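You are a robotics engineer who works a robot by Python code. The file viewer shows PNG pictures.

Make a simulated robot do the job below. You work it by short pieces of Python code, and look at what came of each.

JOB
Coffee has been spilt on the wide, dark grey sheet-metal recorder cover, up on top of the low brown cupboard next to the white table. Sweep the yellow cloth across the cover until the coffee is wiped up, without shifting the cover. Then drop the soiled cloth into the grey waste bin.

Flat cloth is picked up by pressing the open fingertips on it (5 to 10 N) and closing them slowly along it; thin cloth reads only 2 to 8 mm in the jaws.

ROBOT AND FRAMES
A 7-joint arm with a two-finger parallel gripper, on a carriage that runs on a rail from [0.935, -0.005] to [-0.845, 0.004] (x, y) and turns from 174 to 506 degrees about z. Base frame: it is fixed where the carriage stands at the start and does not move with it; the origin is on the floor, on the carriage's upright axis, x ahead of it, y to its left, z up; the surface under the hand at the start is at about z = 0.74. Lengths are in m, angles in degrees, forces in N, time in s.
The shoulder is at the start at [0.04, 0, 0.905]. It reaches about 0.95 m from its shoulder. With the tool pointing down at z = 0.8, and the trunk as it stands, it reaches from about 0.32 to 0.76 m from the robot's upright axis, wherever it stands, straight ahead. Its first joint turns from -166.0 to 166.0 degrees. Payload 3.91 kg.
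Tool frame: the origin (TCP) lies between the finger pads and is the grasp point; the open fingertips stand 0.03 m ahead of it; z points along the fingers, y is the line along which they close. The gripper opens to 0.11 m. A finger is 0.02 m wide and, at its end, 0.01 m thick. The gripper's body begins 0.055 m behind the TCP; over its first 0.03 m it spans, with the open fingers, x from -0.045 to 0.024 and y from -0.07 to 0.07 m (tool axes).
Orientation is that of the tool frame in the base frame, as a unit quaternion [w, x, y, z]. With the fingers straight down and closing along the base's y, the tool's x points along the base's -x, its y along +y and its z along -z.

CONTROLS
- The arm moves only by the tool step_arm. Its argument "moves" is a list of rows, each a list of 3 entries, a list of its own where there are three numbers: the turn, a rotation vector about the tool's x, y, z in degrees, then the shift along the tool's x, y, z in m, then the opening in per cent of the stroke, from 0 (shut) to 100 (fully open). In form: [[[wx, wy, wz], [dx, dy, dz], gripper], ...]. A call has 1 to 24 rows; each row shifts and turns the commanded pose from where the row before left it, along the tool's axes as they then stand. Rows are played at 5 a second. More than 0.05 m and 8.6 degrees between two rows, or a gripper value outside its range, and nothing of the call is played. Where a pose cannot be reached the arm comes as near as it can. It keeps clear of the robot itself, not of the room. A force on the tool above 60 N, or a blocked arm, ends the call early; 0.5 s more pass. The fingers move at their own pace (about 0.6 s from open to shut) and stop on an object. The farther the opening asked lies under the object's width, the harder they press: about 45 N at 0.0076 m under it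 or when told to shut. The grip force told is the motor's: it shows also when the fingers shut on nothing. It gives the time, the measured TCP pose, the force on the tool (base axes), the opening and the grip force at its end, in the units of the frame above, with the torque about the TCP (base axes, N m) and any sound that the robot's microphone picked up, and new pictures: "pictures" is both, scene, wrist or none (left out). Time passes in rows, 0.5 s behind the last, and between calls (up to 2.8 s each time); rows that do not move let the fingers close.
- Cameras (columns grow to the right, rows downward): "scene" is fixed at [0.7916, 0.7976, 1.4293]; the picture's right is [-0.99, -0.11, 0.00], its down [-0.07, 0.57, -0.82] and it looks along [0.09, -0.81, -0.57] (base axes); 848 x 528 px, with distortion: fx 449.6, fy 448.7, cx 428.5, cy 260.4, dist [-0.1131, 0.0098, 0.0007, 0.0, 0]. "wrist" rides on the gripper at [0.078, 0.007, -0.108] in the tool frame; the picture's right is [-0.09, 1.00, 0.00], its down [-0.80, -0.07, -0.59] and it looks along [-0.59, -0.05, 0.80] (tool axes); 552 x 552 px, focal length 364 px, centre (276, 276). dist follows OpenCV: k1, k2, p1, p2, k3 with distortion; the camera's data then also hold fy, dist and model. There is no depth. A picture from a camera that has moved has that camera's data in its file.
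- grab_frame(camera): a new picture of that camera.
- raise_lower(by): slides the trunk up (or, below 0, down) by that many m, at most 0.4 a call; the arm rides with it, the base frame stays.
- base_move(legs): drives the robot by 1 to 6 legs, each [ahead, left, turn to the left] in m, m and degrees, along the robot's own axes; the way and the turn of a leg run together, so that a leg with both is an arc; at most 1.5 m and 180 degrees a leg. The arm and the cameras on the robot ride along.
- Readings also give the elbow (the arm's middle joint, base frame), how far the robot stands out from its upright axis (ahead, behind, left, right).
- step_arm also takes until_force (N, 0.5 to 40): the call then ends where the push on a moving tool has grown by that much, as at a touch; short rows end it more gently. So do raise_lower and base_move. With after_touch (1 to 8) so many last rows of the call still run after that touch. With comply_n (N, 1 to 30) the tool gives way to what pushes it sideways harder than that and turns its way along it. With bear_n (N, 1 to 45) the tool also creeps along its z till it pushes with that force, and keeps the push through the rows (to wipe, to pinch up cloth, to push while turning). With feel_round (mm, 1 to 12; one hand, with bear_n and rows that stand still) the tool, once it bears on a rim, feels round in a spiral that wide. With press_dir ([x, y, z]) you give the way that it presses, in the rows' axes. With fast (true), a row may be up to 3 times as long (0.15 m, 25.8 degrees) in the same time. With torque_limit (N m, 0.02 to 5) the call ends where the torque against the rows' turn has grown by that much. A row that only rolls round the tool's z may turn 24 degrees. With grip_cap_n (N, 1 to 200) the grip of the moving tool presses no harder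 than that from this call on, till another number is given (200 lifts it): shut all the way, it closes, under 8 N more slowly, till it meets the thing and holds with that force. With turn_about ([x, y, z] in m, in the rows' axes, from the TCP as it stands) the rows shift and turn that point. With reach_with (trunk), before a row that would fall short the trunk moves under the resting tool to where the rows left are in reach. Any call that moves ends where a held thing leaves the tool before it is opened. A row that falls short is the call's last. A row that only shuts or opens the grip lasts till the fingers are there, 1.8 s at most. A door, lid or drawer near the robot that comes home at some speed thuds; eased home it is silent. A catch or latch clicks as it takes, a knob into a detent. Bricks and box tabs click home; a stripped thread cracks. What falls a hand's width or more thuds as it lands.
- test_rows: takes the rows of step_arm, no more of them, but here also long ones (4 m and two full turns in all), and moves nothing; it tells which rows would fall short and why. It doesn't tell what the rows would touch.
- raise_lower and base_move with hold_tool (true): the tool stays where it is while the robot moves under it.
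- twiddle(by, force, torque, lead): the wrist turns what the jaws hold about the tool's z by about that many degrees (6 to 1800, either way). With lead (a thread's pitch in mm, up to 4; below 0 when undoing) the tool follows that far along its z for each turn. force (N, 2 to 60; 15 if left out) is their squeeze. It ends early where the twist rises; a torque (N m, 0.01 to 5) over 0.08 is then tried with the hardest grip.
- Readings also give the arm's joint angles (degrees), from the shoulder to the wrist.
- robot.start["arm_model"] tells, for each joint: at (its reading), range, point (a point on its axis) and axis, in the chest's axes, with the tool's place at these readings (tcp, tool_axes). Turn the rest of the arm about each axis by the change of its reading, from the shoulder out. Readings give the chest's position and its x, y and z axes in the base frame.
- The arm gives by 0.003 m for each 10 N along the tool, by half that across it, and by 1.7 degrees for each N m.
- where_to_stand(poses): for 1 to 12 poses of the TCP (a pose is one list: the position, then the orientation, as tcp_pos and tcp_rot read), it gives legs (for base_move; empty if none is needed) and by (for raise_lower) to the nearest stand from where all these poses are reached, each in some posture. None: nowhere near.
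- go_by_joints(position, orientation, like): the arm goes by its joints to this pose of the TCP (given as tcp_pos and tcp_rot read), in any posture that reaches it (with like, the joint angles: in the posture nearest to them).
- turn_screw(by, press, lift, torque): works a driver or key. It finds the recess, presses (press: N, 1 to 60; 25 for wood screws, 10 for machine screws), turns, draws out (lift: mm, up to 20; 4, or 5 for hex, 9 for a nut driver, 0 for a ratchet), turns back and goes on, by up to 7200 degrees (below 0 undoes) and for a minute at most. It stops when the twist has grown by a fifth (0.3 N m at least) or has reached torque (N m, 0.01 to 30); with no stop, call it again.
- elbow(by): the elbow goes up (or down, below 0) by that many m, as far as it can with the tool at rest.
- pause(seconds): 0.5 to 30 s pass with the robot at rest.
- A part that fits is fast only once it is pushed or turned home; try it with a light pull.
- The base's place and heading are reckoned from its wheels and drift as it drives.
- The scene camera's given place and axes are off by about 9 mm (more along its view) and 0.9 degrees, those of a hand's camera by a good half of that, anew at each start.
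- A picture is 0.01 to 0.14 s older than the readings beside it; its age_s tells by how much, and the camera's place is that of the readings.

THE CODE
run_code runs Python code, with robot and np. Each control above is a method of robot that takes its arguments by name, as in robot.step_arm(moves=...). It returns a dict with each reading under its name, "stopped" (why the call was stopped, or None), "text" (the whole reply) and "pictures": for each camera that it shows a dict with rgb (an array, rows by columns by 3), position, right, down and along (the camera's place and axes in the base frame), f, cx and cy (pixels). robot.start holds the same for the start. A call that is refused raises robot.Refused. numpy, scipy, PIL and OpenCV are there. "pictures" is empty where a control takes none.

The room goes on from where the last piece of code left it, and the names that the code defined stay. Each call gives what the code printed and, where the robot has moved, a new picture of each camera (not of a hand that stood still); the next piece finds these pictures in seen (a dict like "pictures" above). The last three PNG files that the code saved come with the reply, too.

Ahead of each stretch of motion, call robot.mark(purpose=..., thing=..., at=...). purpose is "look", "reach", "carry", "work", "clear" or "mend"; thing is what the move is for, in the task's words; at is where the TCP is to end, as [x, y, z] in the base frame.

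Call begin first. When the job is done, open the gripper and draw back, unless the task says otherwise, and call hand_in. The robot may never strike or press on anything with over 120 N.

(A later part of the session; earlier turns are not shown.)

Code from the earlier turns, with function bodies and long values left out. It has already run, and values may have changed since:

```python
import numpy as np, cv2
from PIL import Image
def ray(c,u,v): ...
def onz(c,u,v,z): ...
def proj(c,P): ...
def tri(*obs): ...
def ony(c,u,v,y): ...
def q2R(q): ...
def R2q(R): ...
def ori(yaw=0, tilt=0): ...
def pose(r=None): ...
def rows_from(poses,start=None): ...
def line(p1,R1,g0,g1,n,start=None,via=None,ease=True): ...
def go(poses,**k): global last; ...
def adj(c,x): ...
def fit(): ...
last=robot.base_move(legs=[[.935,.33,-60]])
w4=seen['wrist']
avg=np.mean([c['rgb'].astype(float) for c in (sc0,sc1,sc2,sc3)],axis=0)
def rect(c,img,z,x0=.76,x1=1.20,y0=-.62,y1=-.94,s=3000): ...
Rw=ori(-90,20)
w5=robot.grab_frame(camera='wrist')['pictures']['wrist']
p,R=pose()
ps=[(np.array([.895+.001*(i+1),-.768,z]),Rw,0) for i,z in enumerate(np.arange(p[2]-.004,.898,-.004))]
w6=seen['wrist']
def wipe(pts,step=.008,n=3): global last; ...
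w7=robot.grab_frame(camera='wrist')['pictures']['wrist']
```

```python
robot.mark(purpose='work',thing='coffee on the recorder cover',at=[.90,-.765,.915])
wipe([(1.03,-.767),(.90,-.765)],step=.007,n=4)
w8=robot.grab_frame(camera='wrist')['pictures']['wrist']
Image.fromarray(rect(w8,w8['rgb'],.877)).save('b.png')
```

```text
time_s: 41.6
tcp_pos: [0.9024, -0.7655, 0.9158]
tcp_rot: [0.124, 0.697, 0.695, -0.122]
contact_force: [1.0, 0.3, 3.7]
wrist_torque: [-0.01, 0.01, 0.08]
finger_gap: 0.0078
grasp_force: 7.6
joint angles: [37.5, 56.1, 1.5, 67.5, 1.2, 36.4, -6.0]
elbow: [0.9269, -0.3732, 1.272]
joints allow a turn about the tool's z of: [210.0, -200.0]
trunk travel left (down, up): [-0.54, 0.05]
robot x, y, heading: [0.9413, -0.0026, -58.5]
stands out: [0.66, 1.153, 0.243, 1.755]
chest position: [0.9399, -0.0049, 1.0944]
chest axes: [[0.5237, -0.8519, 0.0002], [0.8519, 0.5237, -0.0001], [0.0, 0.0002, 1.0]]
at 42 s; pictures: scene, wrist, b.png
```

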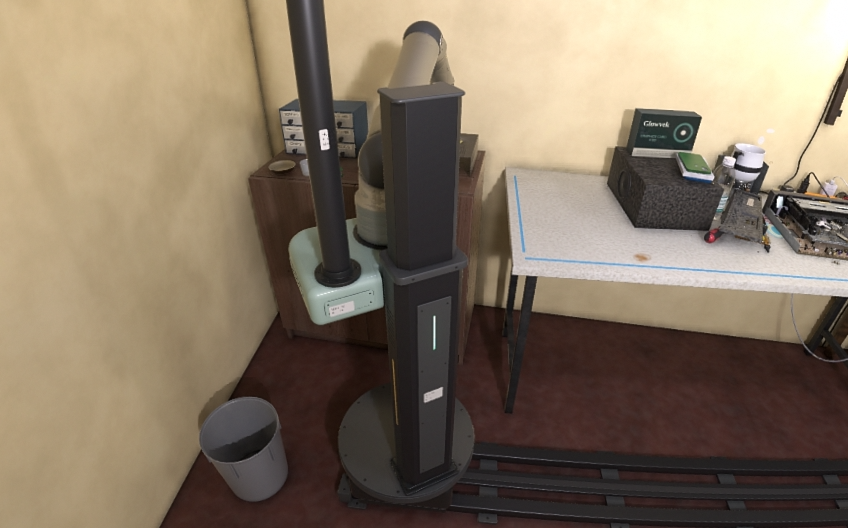

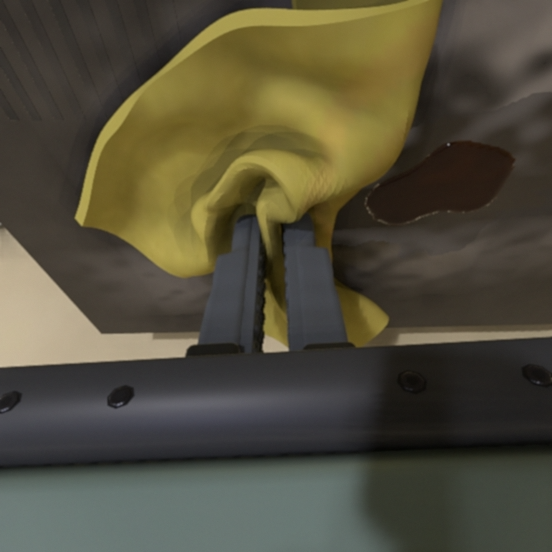

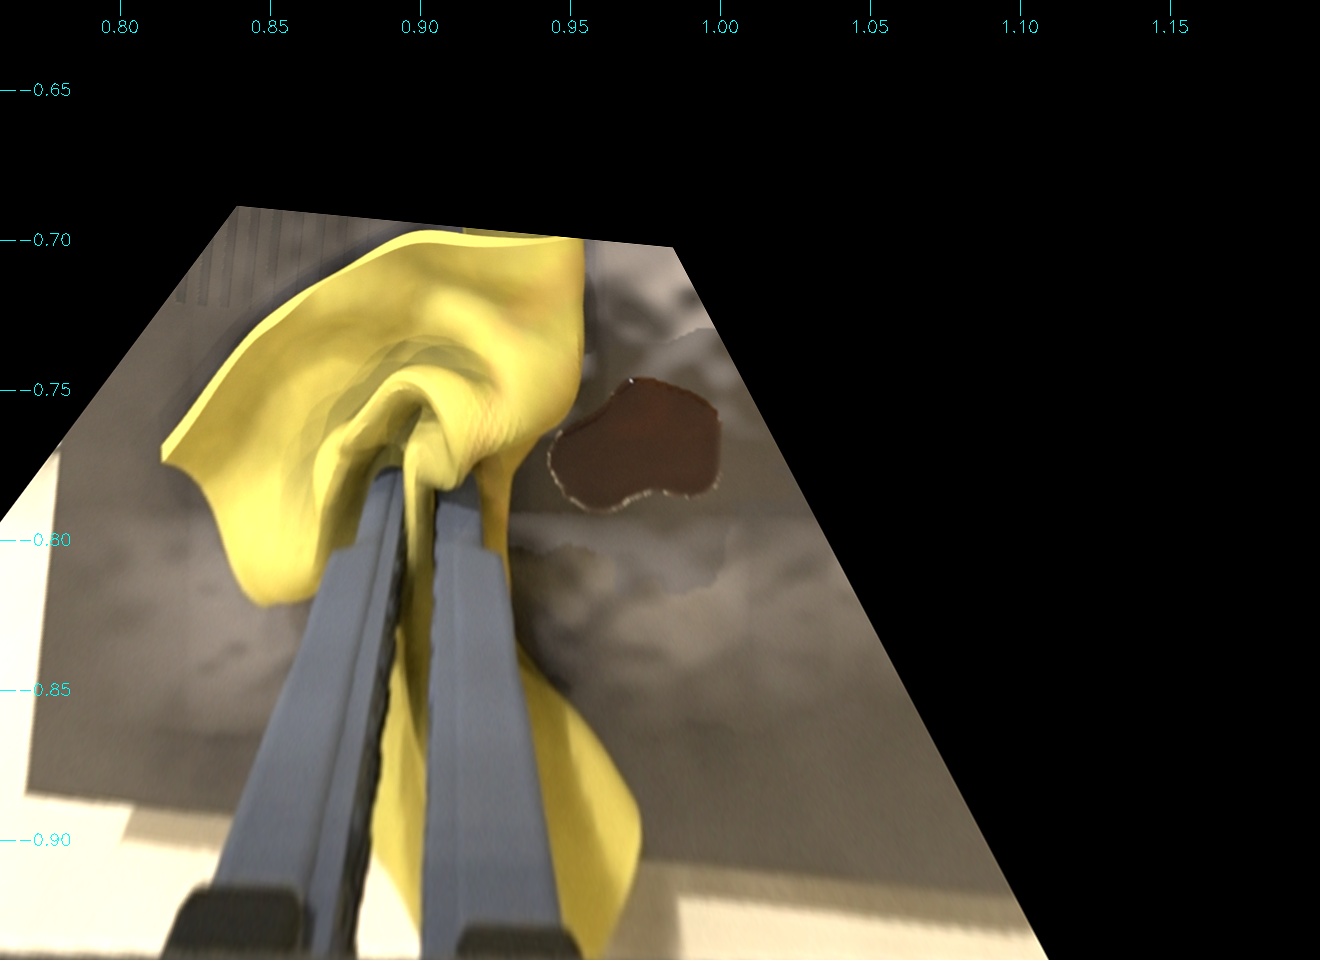

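```python
def avgw(n=5):
    fr=[robot.grab_frame(camera='wrist')['pictures']['wrist'] for _ in range(n)]
    c=dict(fr[-1]); c['rgb']=np.mean([f['rgb'].astype(float) for f in fr],0); return c
w8=avgw()
def crop(c,box=(330,60,552,280),k=4,g=1.9):
    a=np.clip(np.asarray(c['rgb'],float)[box[1]:box[3],box[0]:box[2]]*g,0,255).astype(np.uint8)
    return cv2.resize(a,None,fx=k,fy=k,interpolation=cv2.INTER_CUBIC)
Image.fromarray(np.hstack([crop(w6),crop(w8)])).save('a.png')
Image.fromarray(np.hstack([crop(w6,(60,290,160,360),8,1.3),crop(w8,(60,290,160,360),8,1.3)])).save('b.png')
print(proj(w6,[.7711,-.8837,.876]),proj(w8,[.7711,-.8837,.876]))
```

```text
[102.8921 328.981 ] [104.675  331.1547]
at 42 s; pictures: a.png, b.png
```

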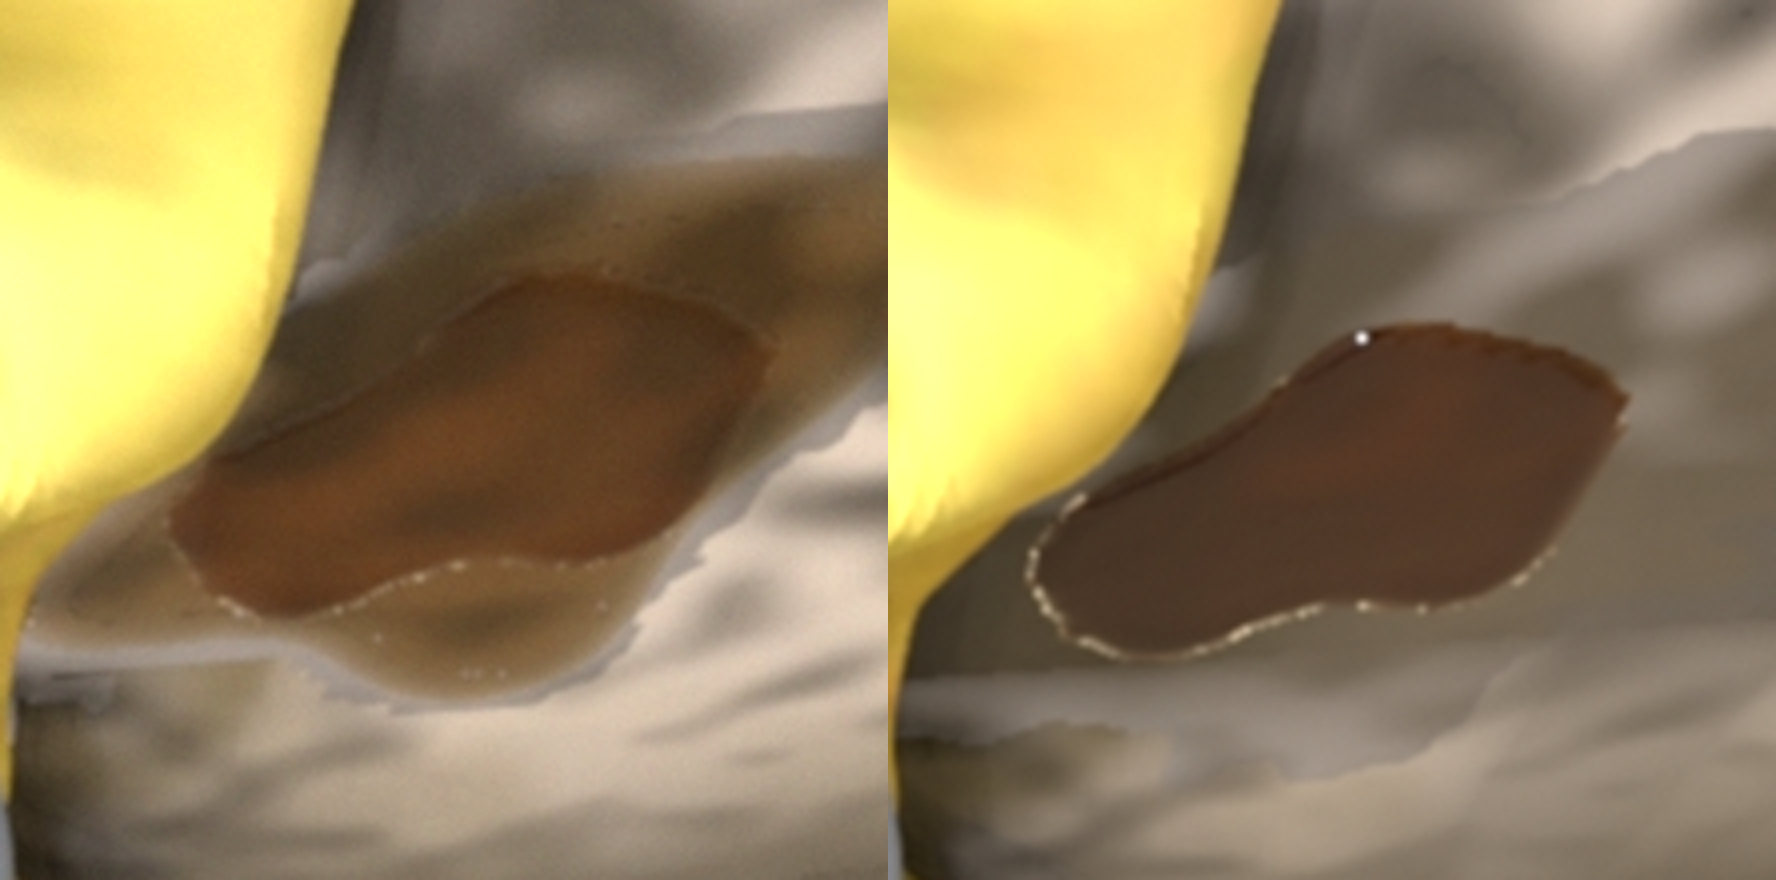

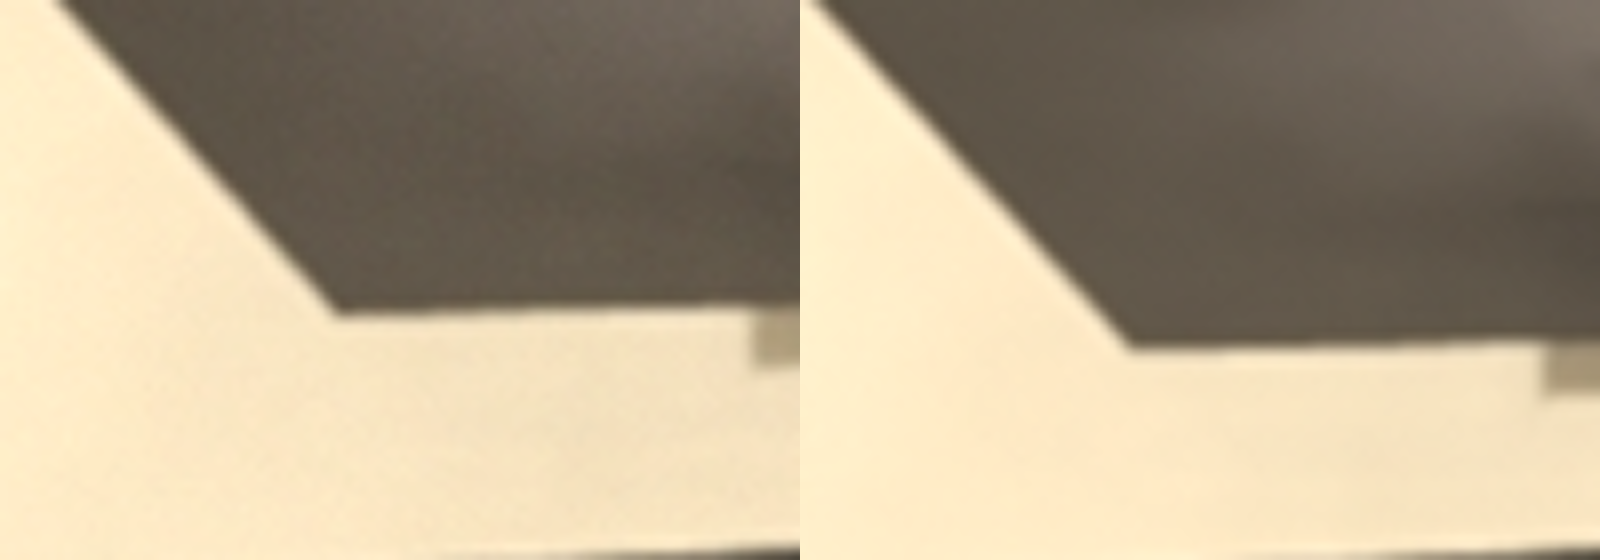

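```python
def avgs(n=5):
    return np.mean([robot.grab_frame(camera='scene')['pictures']['scene']['rgb'].astype(float) for _ in range(n)],0)
now=avgs()
def cmp(a,b,box=(455,120,500,190),k=14):
    f=lambda im:cv2.resize(np.clip(im[box[1]:box[3],box[0]:box[2]]*1.3,0,255).astype(np.uint8),None,fx=k,fy=k,interpolation=cv2.INTER_CUBIC)
    return np.hstack([f(a),f(b)])
Image.fromarray(cmp(avg,now)).save('a.png')
def edges(im):
    g=im.mean(2)
    # back edge (row) and end edge (column) of the cover against the wall
    col=g[129:139,468:476].mean(1); r=np.sum((col-col[-1])/(col[0]-col[-1]))
    row=g[137:146,474:483].mean(0); c=np.sum((row[-1]-row)/(row[-1]-row[0]))
    return r,c
print(edges(avg),edges(now))
```

```text
(np.float64(4.9459058544303796), np.float64(3.431218057921635)) (np.float64(5.1107853237182015), np.float64(3.3185678218958015))
at 42 s; pictures: a.png
```

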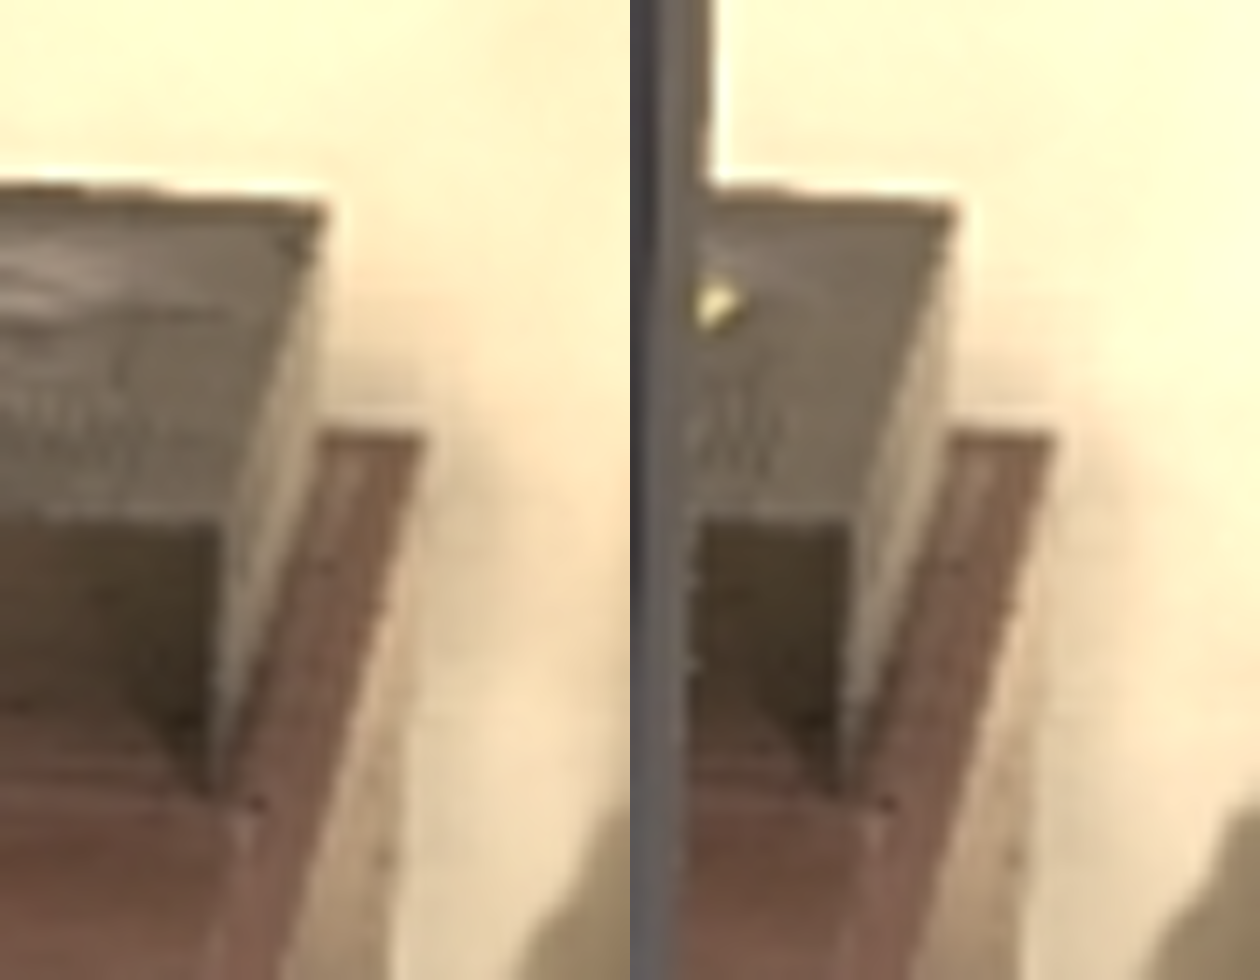

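```python
robot.mark(purpose='work',thing='coffee on the recorder cover',at=[.905,-.757,.915])
wipe([(.925,-.778),(.945,-.783),(1.005,-.783),(1.018,-.772)],step=.005,n=4)
w9=robot.grab_frame(camera='wrist')['pictures']['wrist']
wipe([(1.005,-.759),(.905,-.757)],step=.005,n=4)
w10=avgw()
Image.fromarray(rect(w9,w9['rgb'],.877)).save('a.png')
Image.fromarray(rect(w10,w10['rgb'],.877)).save('b.png')
```

```text
time_s: 46.8
tcp_pos: [1.0156, -0.7715, 0.9152]
tcp_rot: [0.125, 0.697, 0.695, -0.124]
contact_force: [-1.3, -1.8, 3.6]
wrist_torque: [-0.07, 0.04, 0.0]
finger_gap: 0.0077
grasp_force: 8.3
joint angles: [25.6, 57.2, -2.3, 65.3, 0.2, 37.2, 5.1]
elbow: [0.9947, -0.3755, 1.2669]
joints allow a turn about the tool's z of: [200.0, -210.0]
trunk travel left (down, up): [-0.54, 0.05]
robot x, y, heading: [0.9414, -0.0026, -58.5]
stands out: [0.725, 1.153, 0.243, 1.755]
chest position: [0.9399, -0.0049, 1.0944]
chest axes: [[0.5237, -0.8519, 0.0002], [0.8519, 0.5237, -0.0001], [0.0, 0.0002, 1.0]]
time_s: 52.0
tcp_pos: [0.9086, -0.7566, 0.9155]
tcp_rot: [0.126, 0.697, 0.695, -0.123]
contact_force: [2.1, -1.2, 4.7]
wrist_torque: [-0.05, -0.04, 0.04]
finger_gap: 0.0078
grasp_force: 8.1
joint angles: [37.0, 54.8, 1.3, 70.3, 1.3, 34.9, -5.7]
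elbow: [0.9302, -0.3682, 1.2836]
joints allow a turn about the tool's z of: [210.0, -200.0]
trunk travel left (down, up): [-0.54, 0.05]
robot x, y, heading: [0.9414, -0.0026, -58.5]
stands out: [0.656, 1.153, 0.243, 1.755]
chest position: [0.94, -0.0048, 1.0944]
chest axes: [[0.5238, -0.8519, 0.0002], [0.8519, 0.5238, -0.0002], [0.0001, 0.0003, 1.0]]
at 52 s; pictures: scene, wrist, a.png, b.png
```

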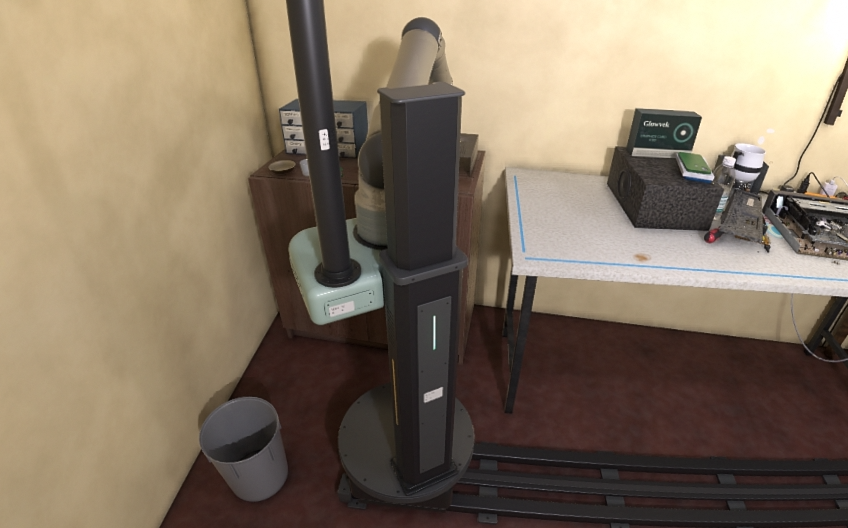

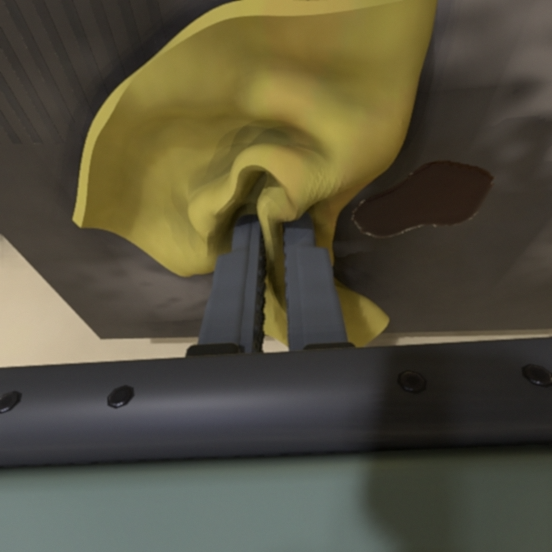

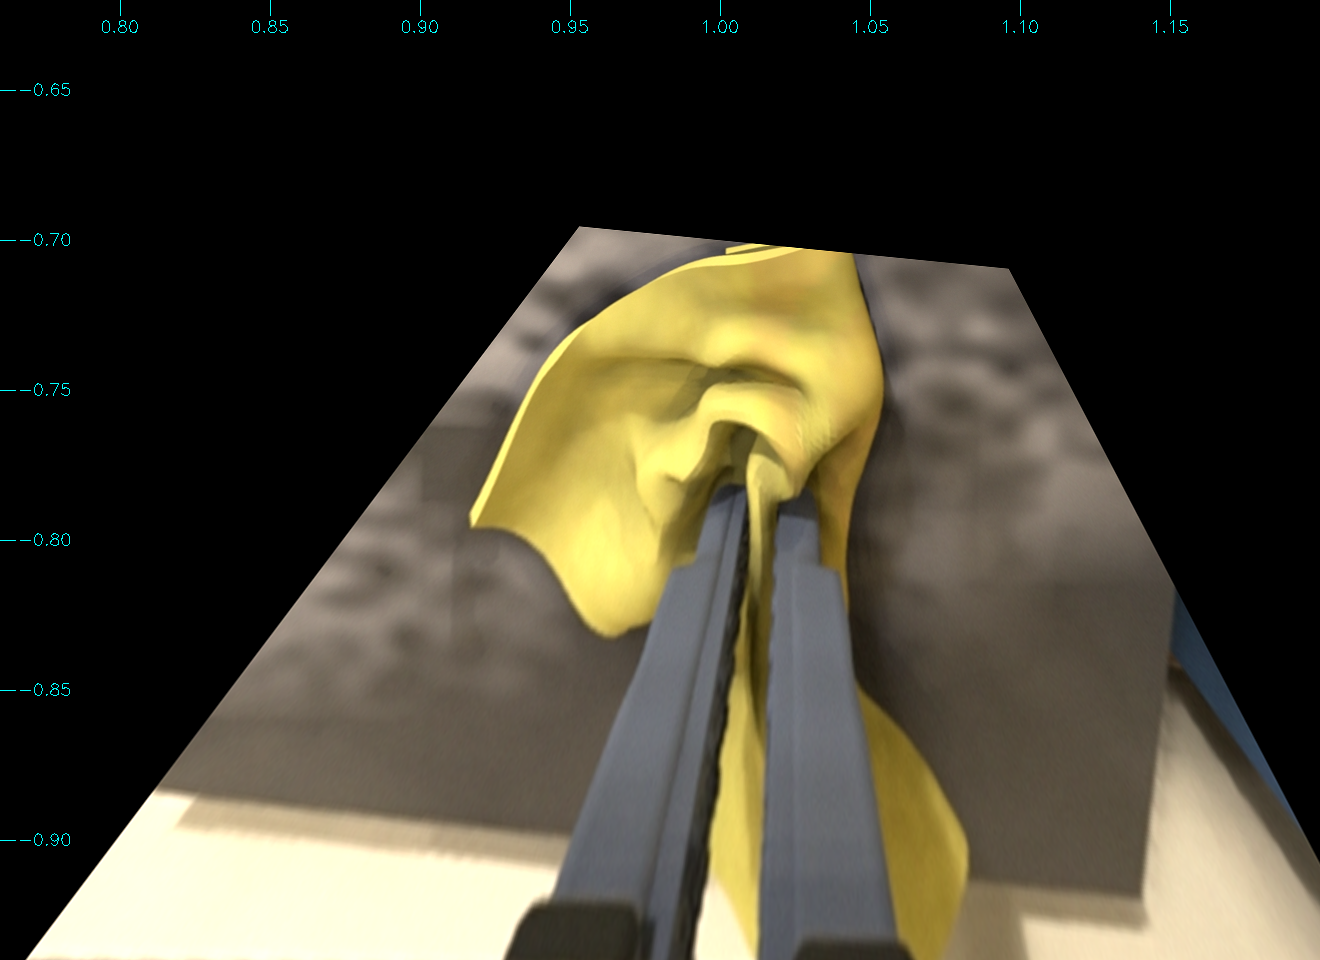

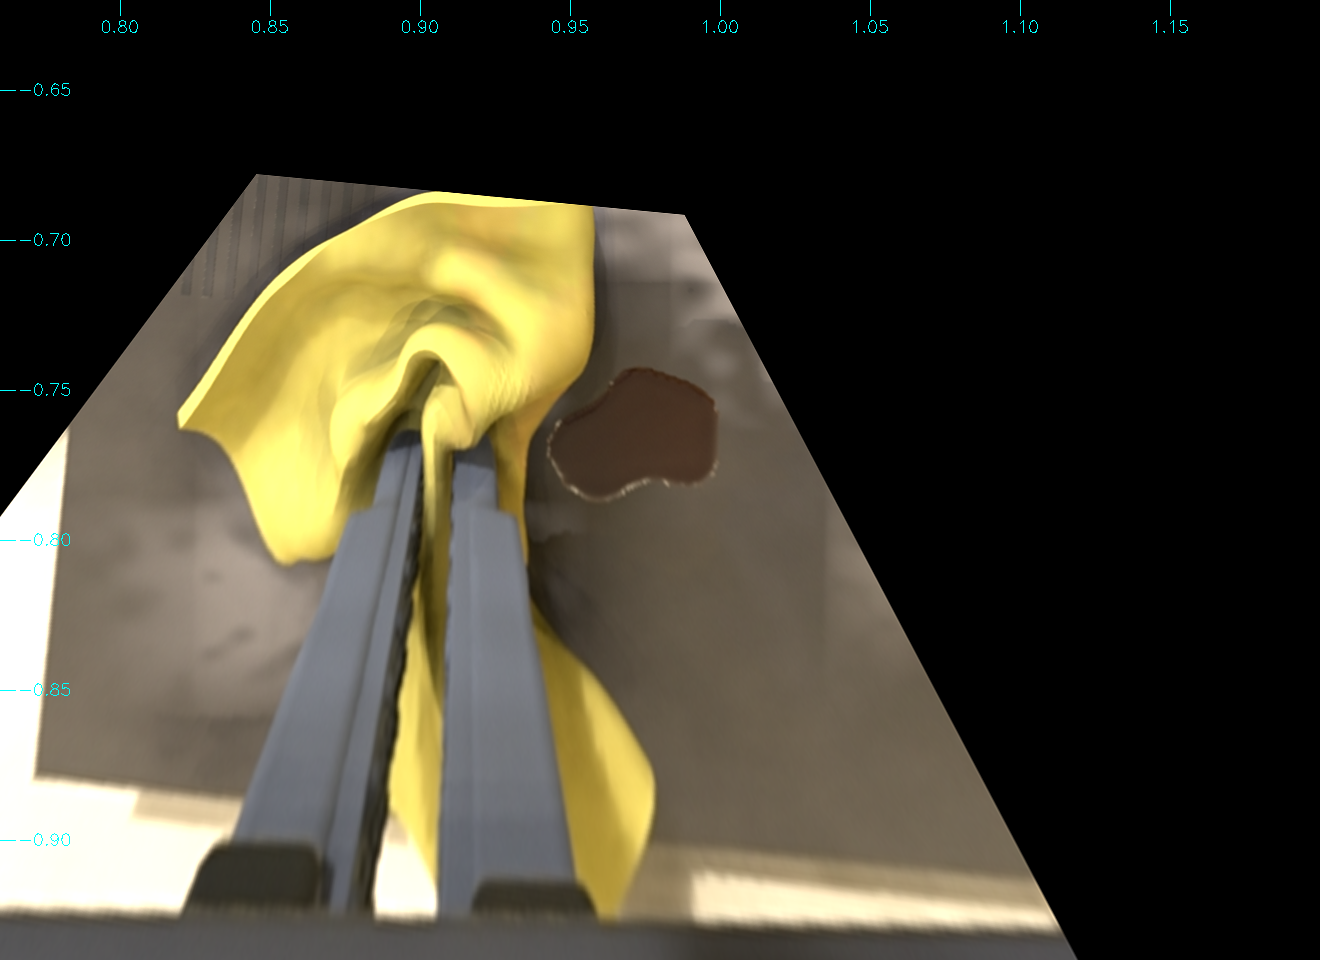

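```python
def rr(c,z=.877):
    return rect(c,np.asarray(c['rgb'],float)/1.6,z,x0=.92,x1=1.03,y0=-.72,y1=-.81,s=4000).astype(float)
for n,c in [('w5',w5),('w6',w6),('w7',w7),('w8',w8),('w10',w10)]:
    r=rr(c)
    m=((r[...,0]/(r[...,1]+1))>1.27).astype(np.uint8); m=cv2.morphologyEx(m,cv2.MORPH_OPEN,np.ones((5,5)))
    k,lab,st,_=cv2.connectedComponentsWithStats(m); i=1+np.argmax(st[1:,4])
    print(n,'area cm2',st[i,4]/1600,st[i,2:4]/4,'core',r[190:220,150:190].mean((0,1)),'outside',r[300:320,200:260].mean((0,1)))
def hue(c):
    a=cv2.GaussianBlur(np.asarray(c['rgb'],np.float32),(0,0),1.5)[:350,60:460]
    h=(a[...,0]/(a[...,1]+1)-1.05)/.25
    return cv2.resize(cv2.applyColorMap(np.clip(h*255,0,255).astype(np.uint8),cv2.COLORMAP_JET)[...,::-1],None,fx=1.4,fy=1.4)
Image.fromarray(np.vstack([np.hstack([hue(w6),hue(w7),hue(w8)]),np.hstack([hue(w9),hue(w10),hue(w10)*0])])).save('a.png')
Image.fromarray(np.hstack([crop(w8,g=2.6),crop(w10,g=2.6)])).save('b.png')
```

```text
w5 area cm2 26.653125 [71.25 63.25] core [61.8175 43.1525 25.835 ] outside [69.0617 52.7558 34.5533]
w6 area cm2 24.1475 [63.25 59.25] core [53.7775 33.895  17.6825] outside [66.6733 52.3125 35.32  ]
w7 area cm2 11.855 [49.5  43.25] core [46.0867 32.5567 22.6858] outside [111.4217  97.295   54.3867]
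w8 area cm2 16.8575 [56.5  42.25] core [39.8475 28.5092 19.8108] outside [66.0425 59.2575 51.2242]
w10 area cm2 15.236875 [53. 42.] core [41.9983 31.0467 22.175 ] outside [56.3267 49.5742 39.5883]
at 52 s; pictures: a.png, b.png
```

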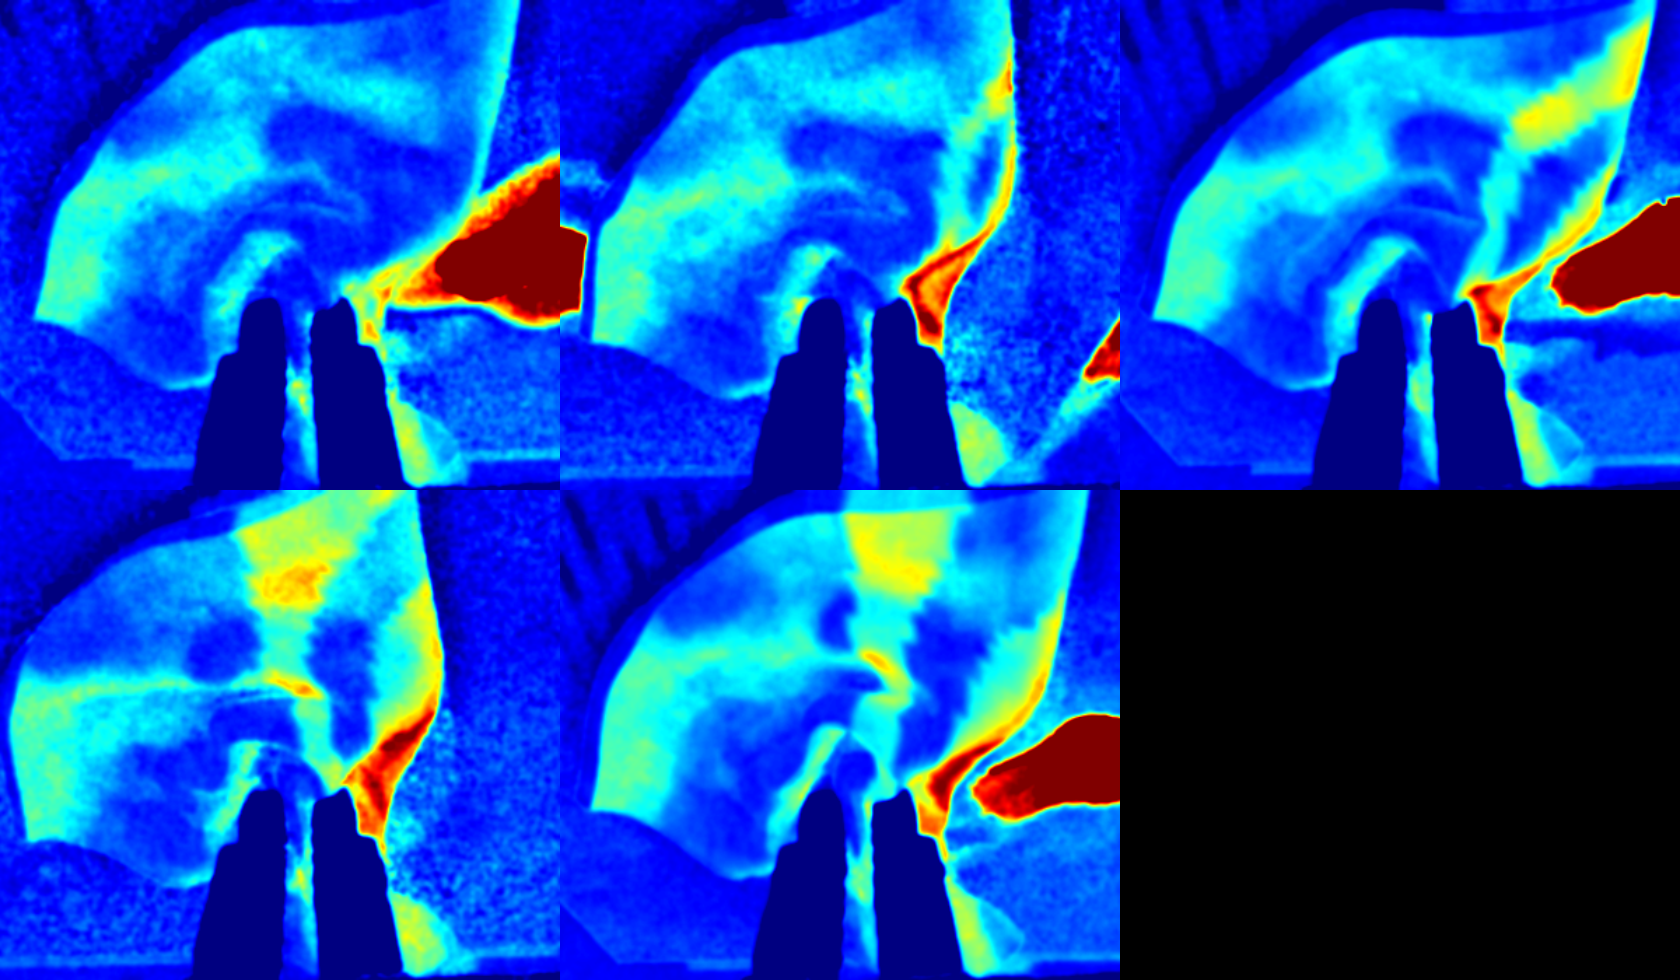

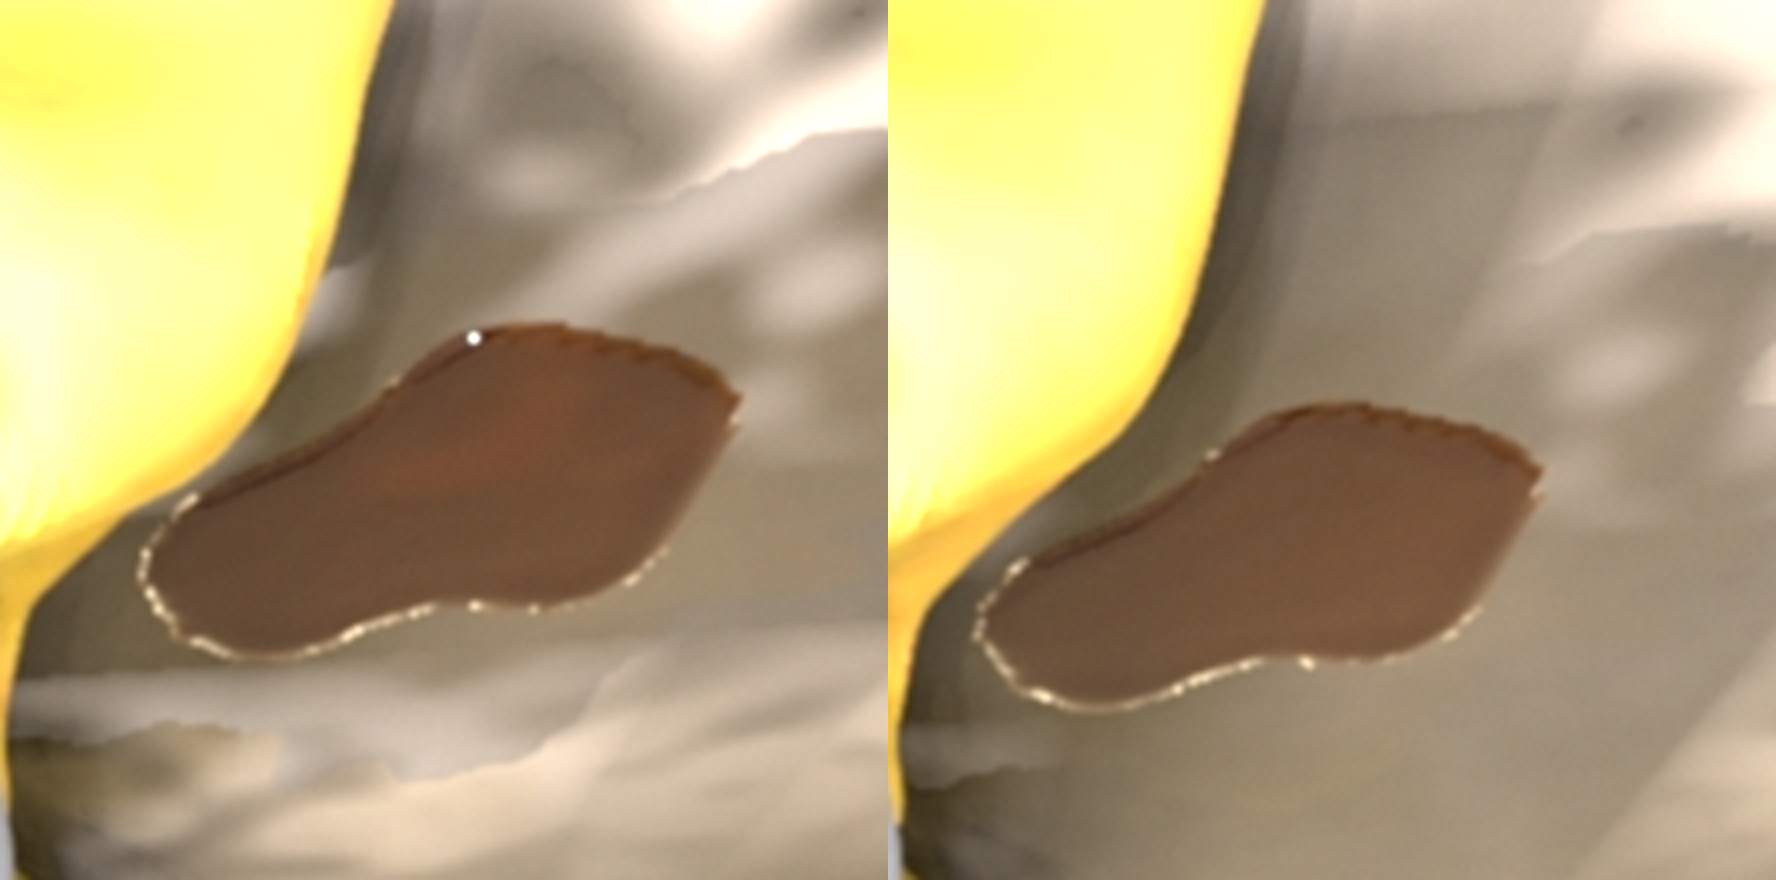

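```python
def prof(c):
    r=rect(c,np.asarray(c['rgb'],float)*2/1.6,.877,x0=.93,x1=1.015,y0=-.73,y1=-.805,s=6000)/2.
    return r
ims=[prof(c) for c in (w7,w8,w10)]
Image.fromarray(np.clip(np.hstack(ims)*3,0,255).astype(np.uint8)).save('a.png')
for n,r in zip(('w7','w8','w10'),ims):
    print(n)
    for row in range(250,400,15): print('  ',row,r[row:row+8,150:190].mean((0,1)),r[row:row+8,300:340].mean((0,1)))
```

```text
w7
   250 [46.6938 33.6391 23.9438] [122.2406 110.9969  56.0281]
   265 [47.7297 33.9969 23.8781] [120.2188 105.2266  45.8594]
   280 [47.9922 34.4406 24.6609] [117.3187  99.9391  40.0266]
   295 [46.3656 33.6391 24.2031] [116.4031  98.6437  39.2828]
   310 [45.625  32.9922 23.5766] [115.8312  98.9172  38.3844]
   325 [51.3266 39.4078 29.025 ] [118.4156 101.1578  40.1547]
   340 [62.1578 53.1953 42.1313] [122.7188 104.6437  42.7156]
   355 [66.1375 58.9922 49.8016] [123.3719 106.0328  43.5797]
   370 [71.4203 64.7594 56.5312] [125.6406 108.8641  46.4016]
   385 [75.4031 68.5312 61.1469] [127.4891 114.6625  50.4906]
w8
   250 [39.1828 28.3781 19.7859] [43.3188 30.1344 20.9766]
   265 [39.5281 28.7563 20.3172] [43.7469 30.7781 21.6844]
   280 [39.7594 28.7922 20.6594] [44.3609 31.6906 22.0141]
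   295 [39.5672 29.025  20.6625] [43.6344 30.5688 21.4484]
   310 [39.4578 29.0547 20.8813] [44.8125 32.2016 22.7109]
   325 [38.5266 28.4187 20.4094] [63.5125 52.9031 41.0375]
   340 [38.6    29.1938 20.9594] [59.0625 51.6578 41.2734]
   355 [51.5312 41.3906 30.9734] [58.6781 51.4766 41.2656]
   370 [51.3641 44.7391 35.6516] [59.1    51.8109 41.8672]
   385 [60.3531 54.2938 47.0766] [59.6656 52.6328 43.2406]
w10
   250 [41.4141 31.0516 22.3297] [47.3016 33.8344 24.2125]
   265 [41.5609 31.3156 22.5063] [47.2641 33.9953 24.1625]
   280 [41.6734 31.5531 22.8609] [46.1203 32.8937 23.4703]
   295 [41.0734 31.0875 22.5609] [57.6031 45.4344 34.4297]
   310 [40.1203 30.4656 22.2891] [63.4109 55.1766 44.6063]
   325 [47.1656 37.3281 27.4438] [60.0266 53.2672 43.8484]
   340 [51.6828 43.2531 31.7734] [59.3859 52.6969 43.2234]
   355 [45.8344 39.6734 29.5938] [59.5469 52.7203 43.2203]
   370 [46.3578 40.1391 30.1969] [59.3328 52.3922 43.0922]
   385 [47.5187 41.1141 31.4672] [59.3672 52.5828 43.0141]
at 52 s; pictures: a.png
```

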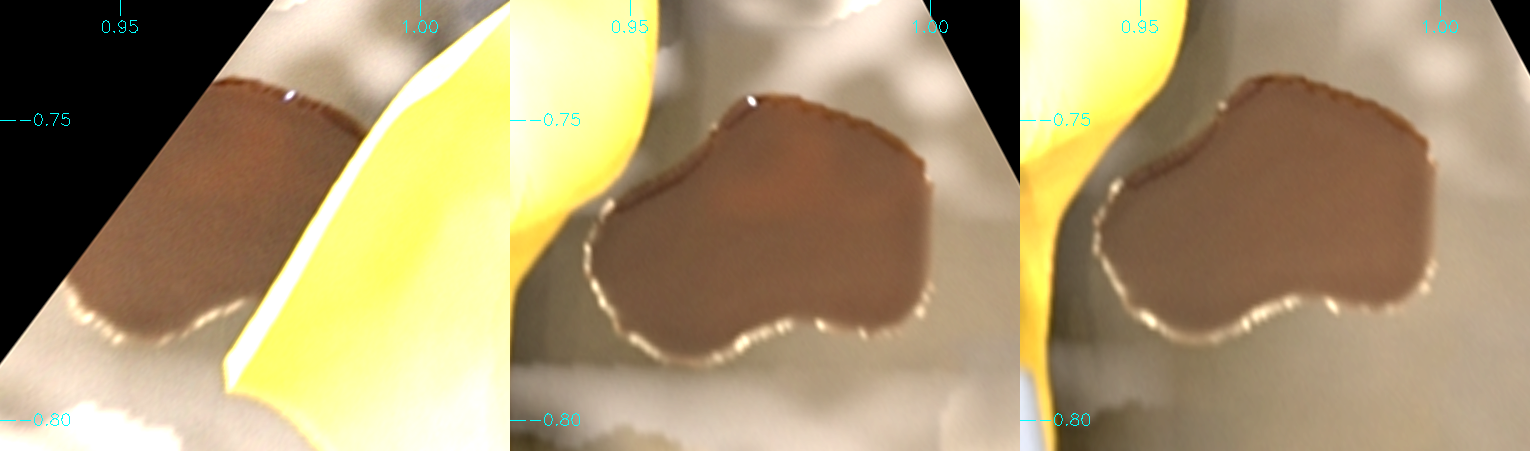

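```python
PD=[float(a) for a in Rw.inv().apply([0,0,-1])]
robot.mark(purpose='work',thing='coffee on the recorder cover',at=[.972,-.767,.914])
wipe([(.972,-.767)],step=.008,n=7)
last=robot.step_arm(moves=[[[0,0,0],[0,0,0],0]]*24,bear_n=8,press_dir=PD);print(last['text'])
w11=avgw(2); print(edges(avg),edges(avgs(3)))
last=robot.pause(seconds=6)
w12=avgw(2)
Image.fromarray(np.hstack([hue(w10),hue(w11),hue(w12)])).save('a.png')
```

```text
time_s: 54.2
tcp_pos: [0.9692, -0.7668, 0.9142]
tcp_rot: [0.123, 0.697, 0.695, -0.125]
contact_force: [-1.5, 0.1, 6.7]
wrist_torque: [-0.02, 0.04, 0.04]
finger_gap: 0.0077
grasp_force: 7.7
joint angles: [30.2, 56.2, -1.1, 67.4, 0.8, 36.1, 0.6]
elbow: [0.9704, -0.3754, 1.2743]
joints allow a turn about the tool's z of: [200.0, -200.0]
trunk travel left (down, up): [-0.54, 0.05]
robot x, y, heading: [0.9414, -0.0026, -58.5]
stands out: [0.697, 1.153, 0.243, 1.755]
chest position: [0.9399, -0.0047, 1.0944]
chest axes: [[0.5237, -0.8519, 0.0004], [0.8519, 0.5237, -0.0002], [0.0, 0.0004, 1.0]]
time_s: 59.2
tcp_pos: [0.9697, -0.7669, 0.9139]
tcp_rot: [0.124, 0.698, 0.695, -0.124]
contact_force: [-2.2, 0.4, 8.0]
mean force: [-1.94, 0.53, 7.77]
wrist_torque: [-0.03, 0.04, 0.04]
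finger_gap: 0.0077
grasp_force: 7.9
joint angles: [30.2, 56.2, -1.1, 67.5, 0.8, 36.0, 0.6]
elbow: [0.9684, -0.3761, 1.2768]
joints allow a turn about the tool's z of: [200.0, -200.0]
trunk travel left (down, up): [-0.54, 0.05]
robot x, y, heading: [0.9413, -0.0026, -58.5]
stands out: [0.697, 1.153, 0.243, 1.755]
chest position: [0.939, -0.0039, 1.095]
chest axes: [[0.5237, -0.8519, 0.0005], [0.8519, 0.5237, -0.0002], [-0.0001, 0.0005, 1.0]]
(np.float64(4.9459058544303796), np.float64(3.431218057921635)) (np.float64(5.098845694573437), np.float64(3.357206462282153))
at 65 s; pictures: scene, wrist, a.png
```

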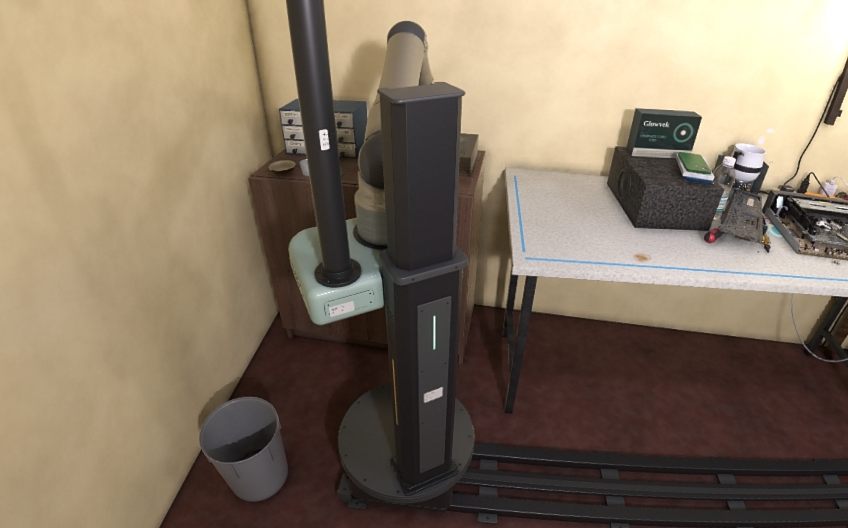

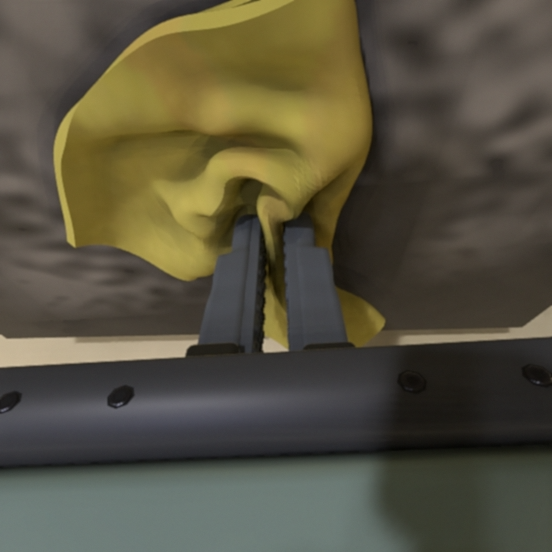

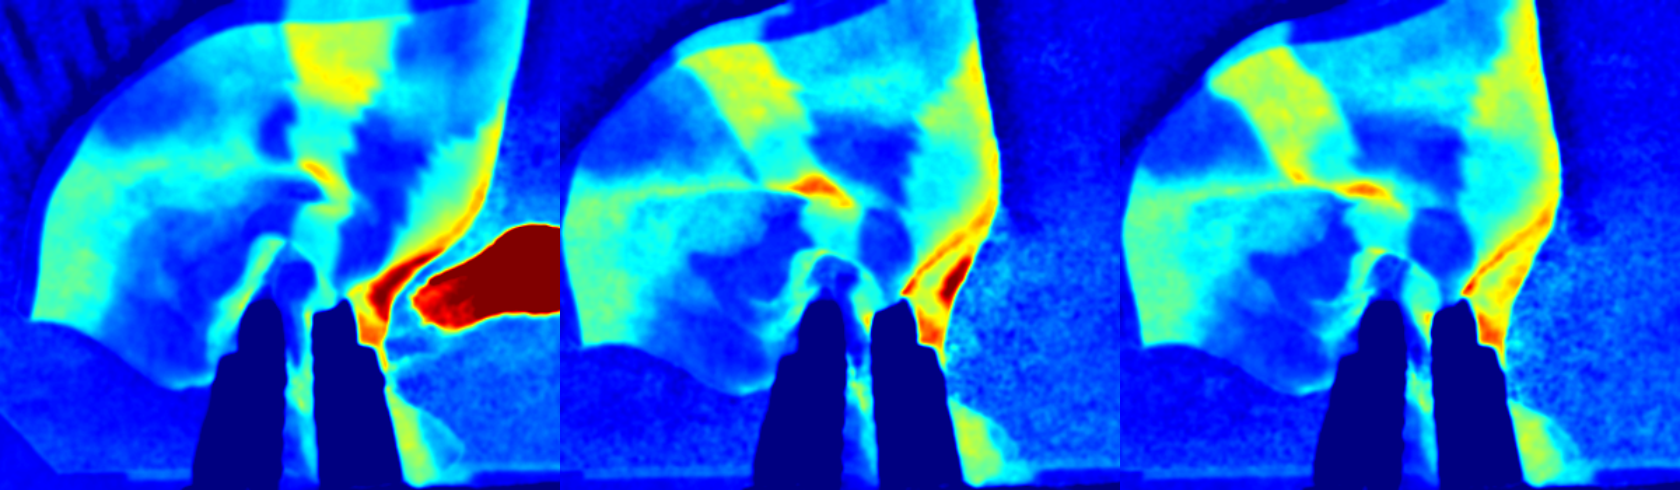

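```python
robot.mark(purpose='work',thing='coffee on the recorder cover',at=[.905,-.767,.914])
wipe([(1.02,-.769),(1.025,-.766),(.905,-.764)],step=.012,n=8)
w13=avgw()
print(edges(avg),edges(avgs(3)))
Image.fromarray(np.clip(np.hstack([prof(c) for c in (w8,w10,w13)])*3,0,255).astype(np.uint8)).save('a.png')
```

```text
time_s: 68.7
tcp_pos: [0.9066, -0.7636, 0.9142]
tcp_rot: [0.127, 0.696, 0.696, -0.123]
contact_force: [2.7, -0.2, 7.8]
wrist_torque: [-0.05, -0.1, 0.05]
finger_gap: 0.0078
grasp_force: 7.8
joint angles: [37.0, 56.0, 1.2, 67.9, 1.7, 35.8, -6.0]
elbow: [0.9268, -0.3771, 1.2775]
joints allow a turn about the tool's z of: [210.0, -200.0]
trunk travel left (down, up): [-0.54, 0.05]
robot x, y, heading: [0.9414, -0.0026, -58.5]
stands out: [0.661, 1.153, 0.244, 1.755]
chest position: [0.9393, -0.0039, 1.095]
chest axes: [[0.5238, -0.8519, 0.0003], [0.8519, 0.5238, -0.0004], [0.0002, 0.0005, 1.0]]
(np.float64(4.9459058544303796), np.float64(3.431218057921635)) (np.float64(5.091533483027341), np.float64(3.3200458481915427))
at 69 s; pictures: scene, wrist, a.png
```

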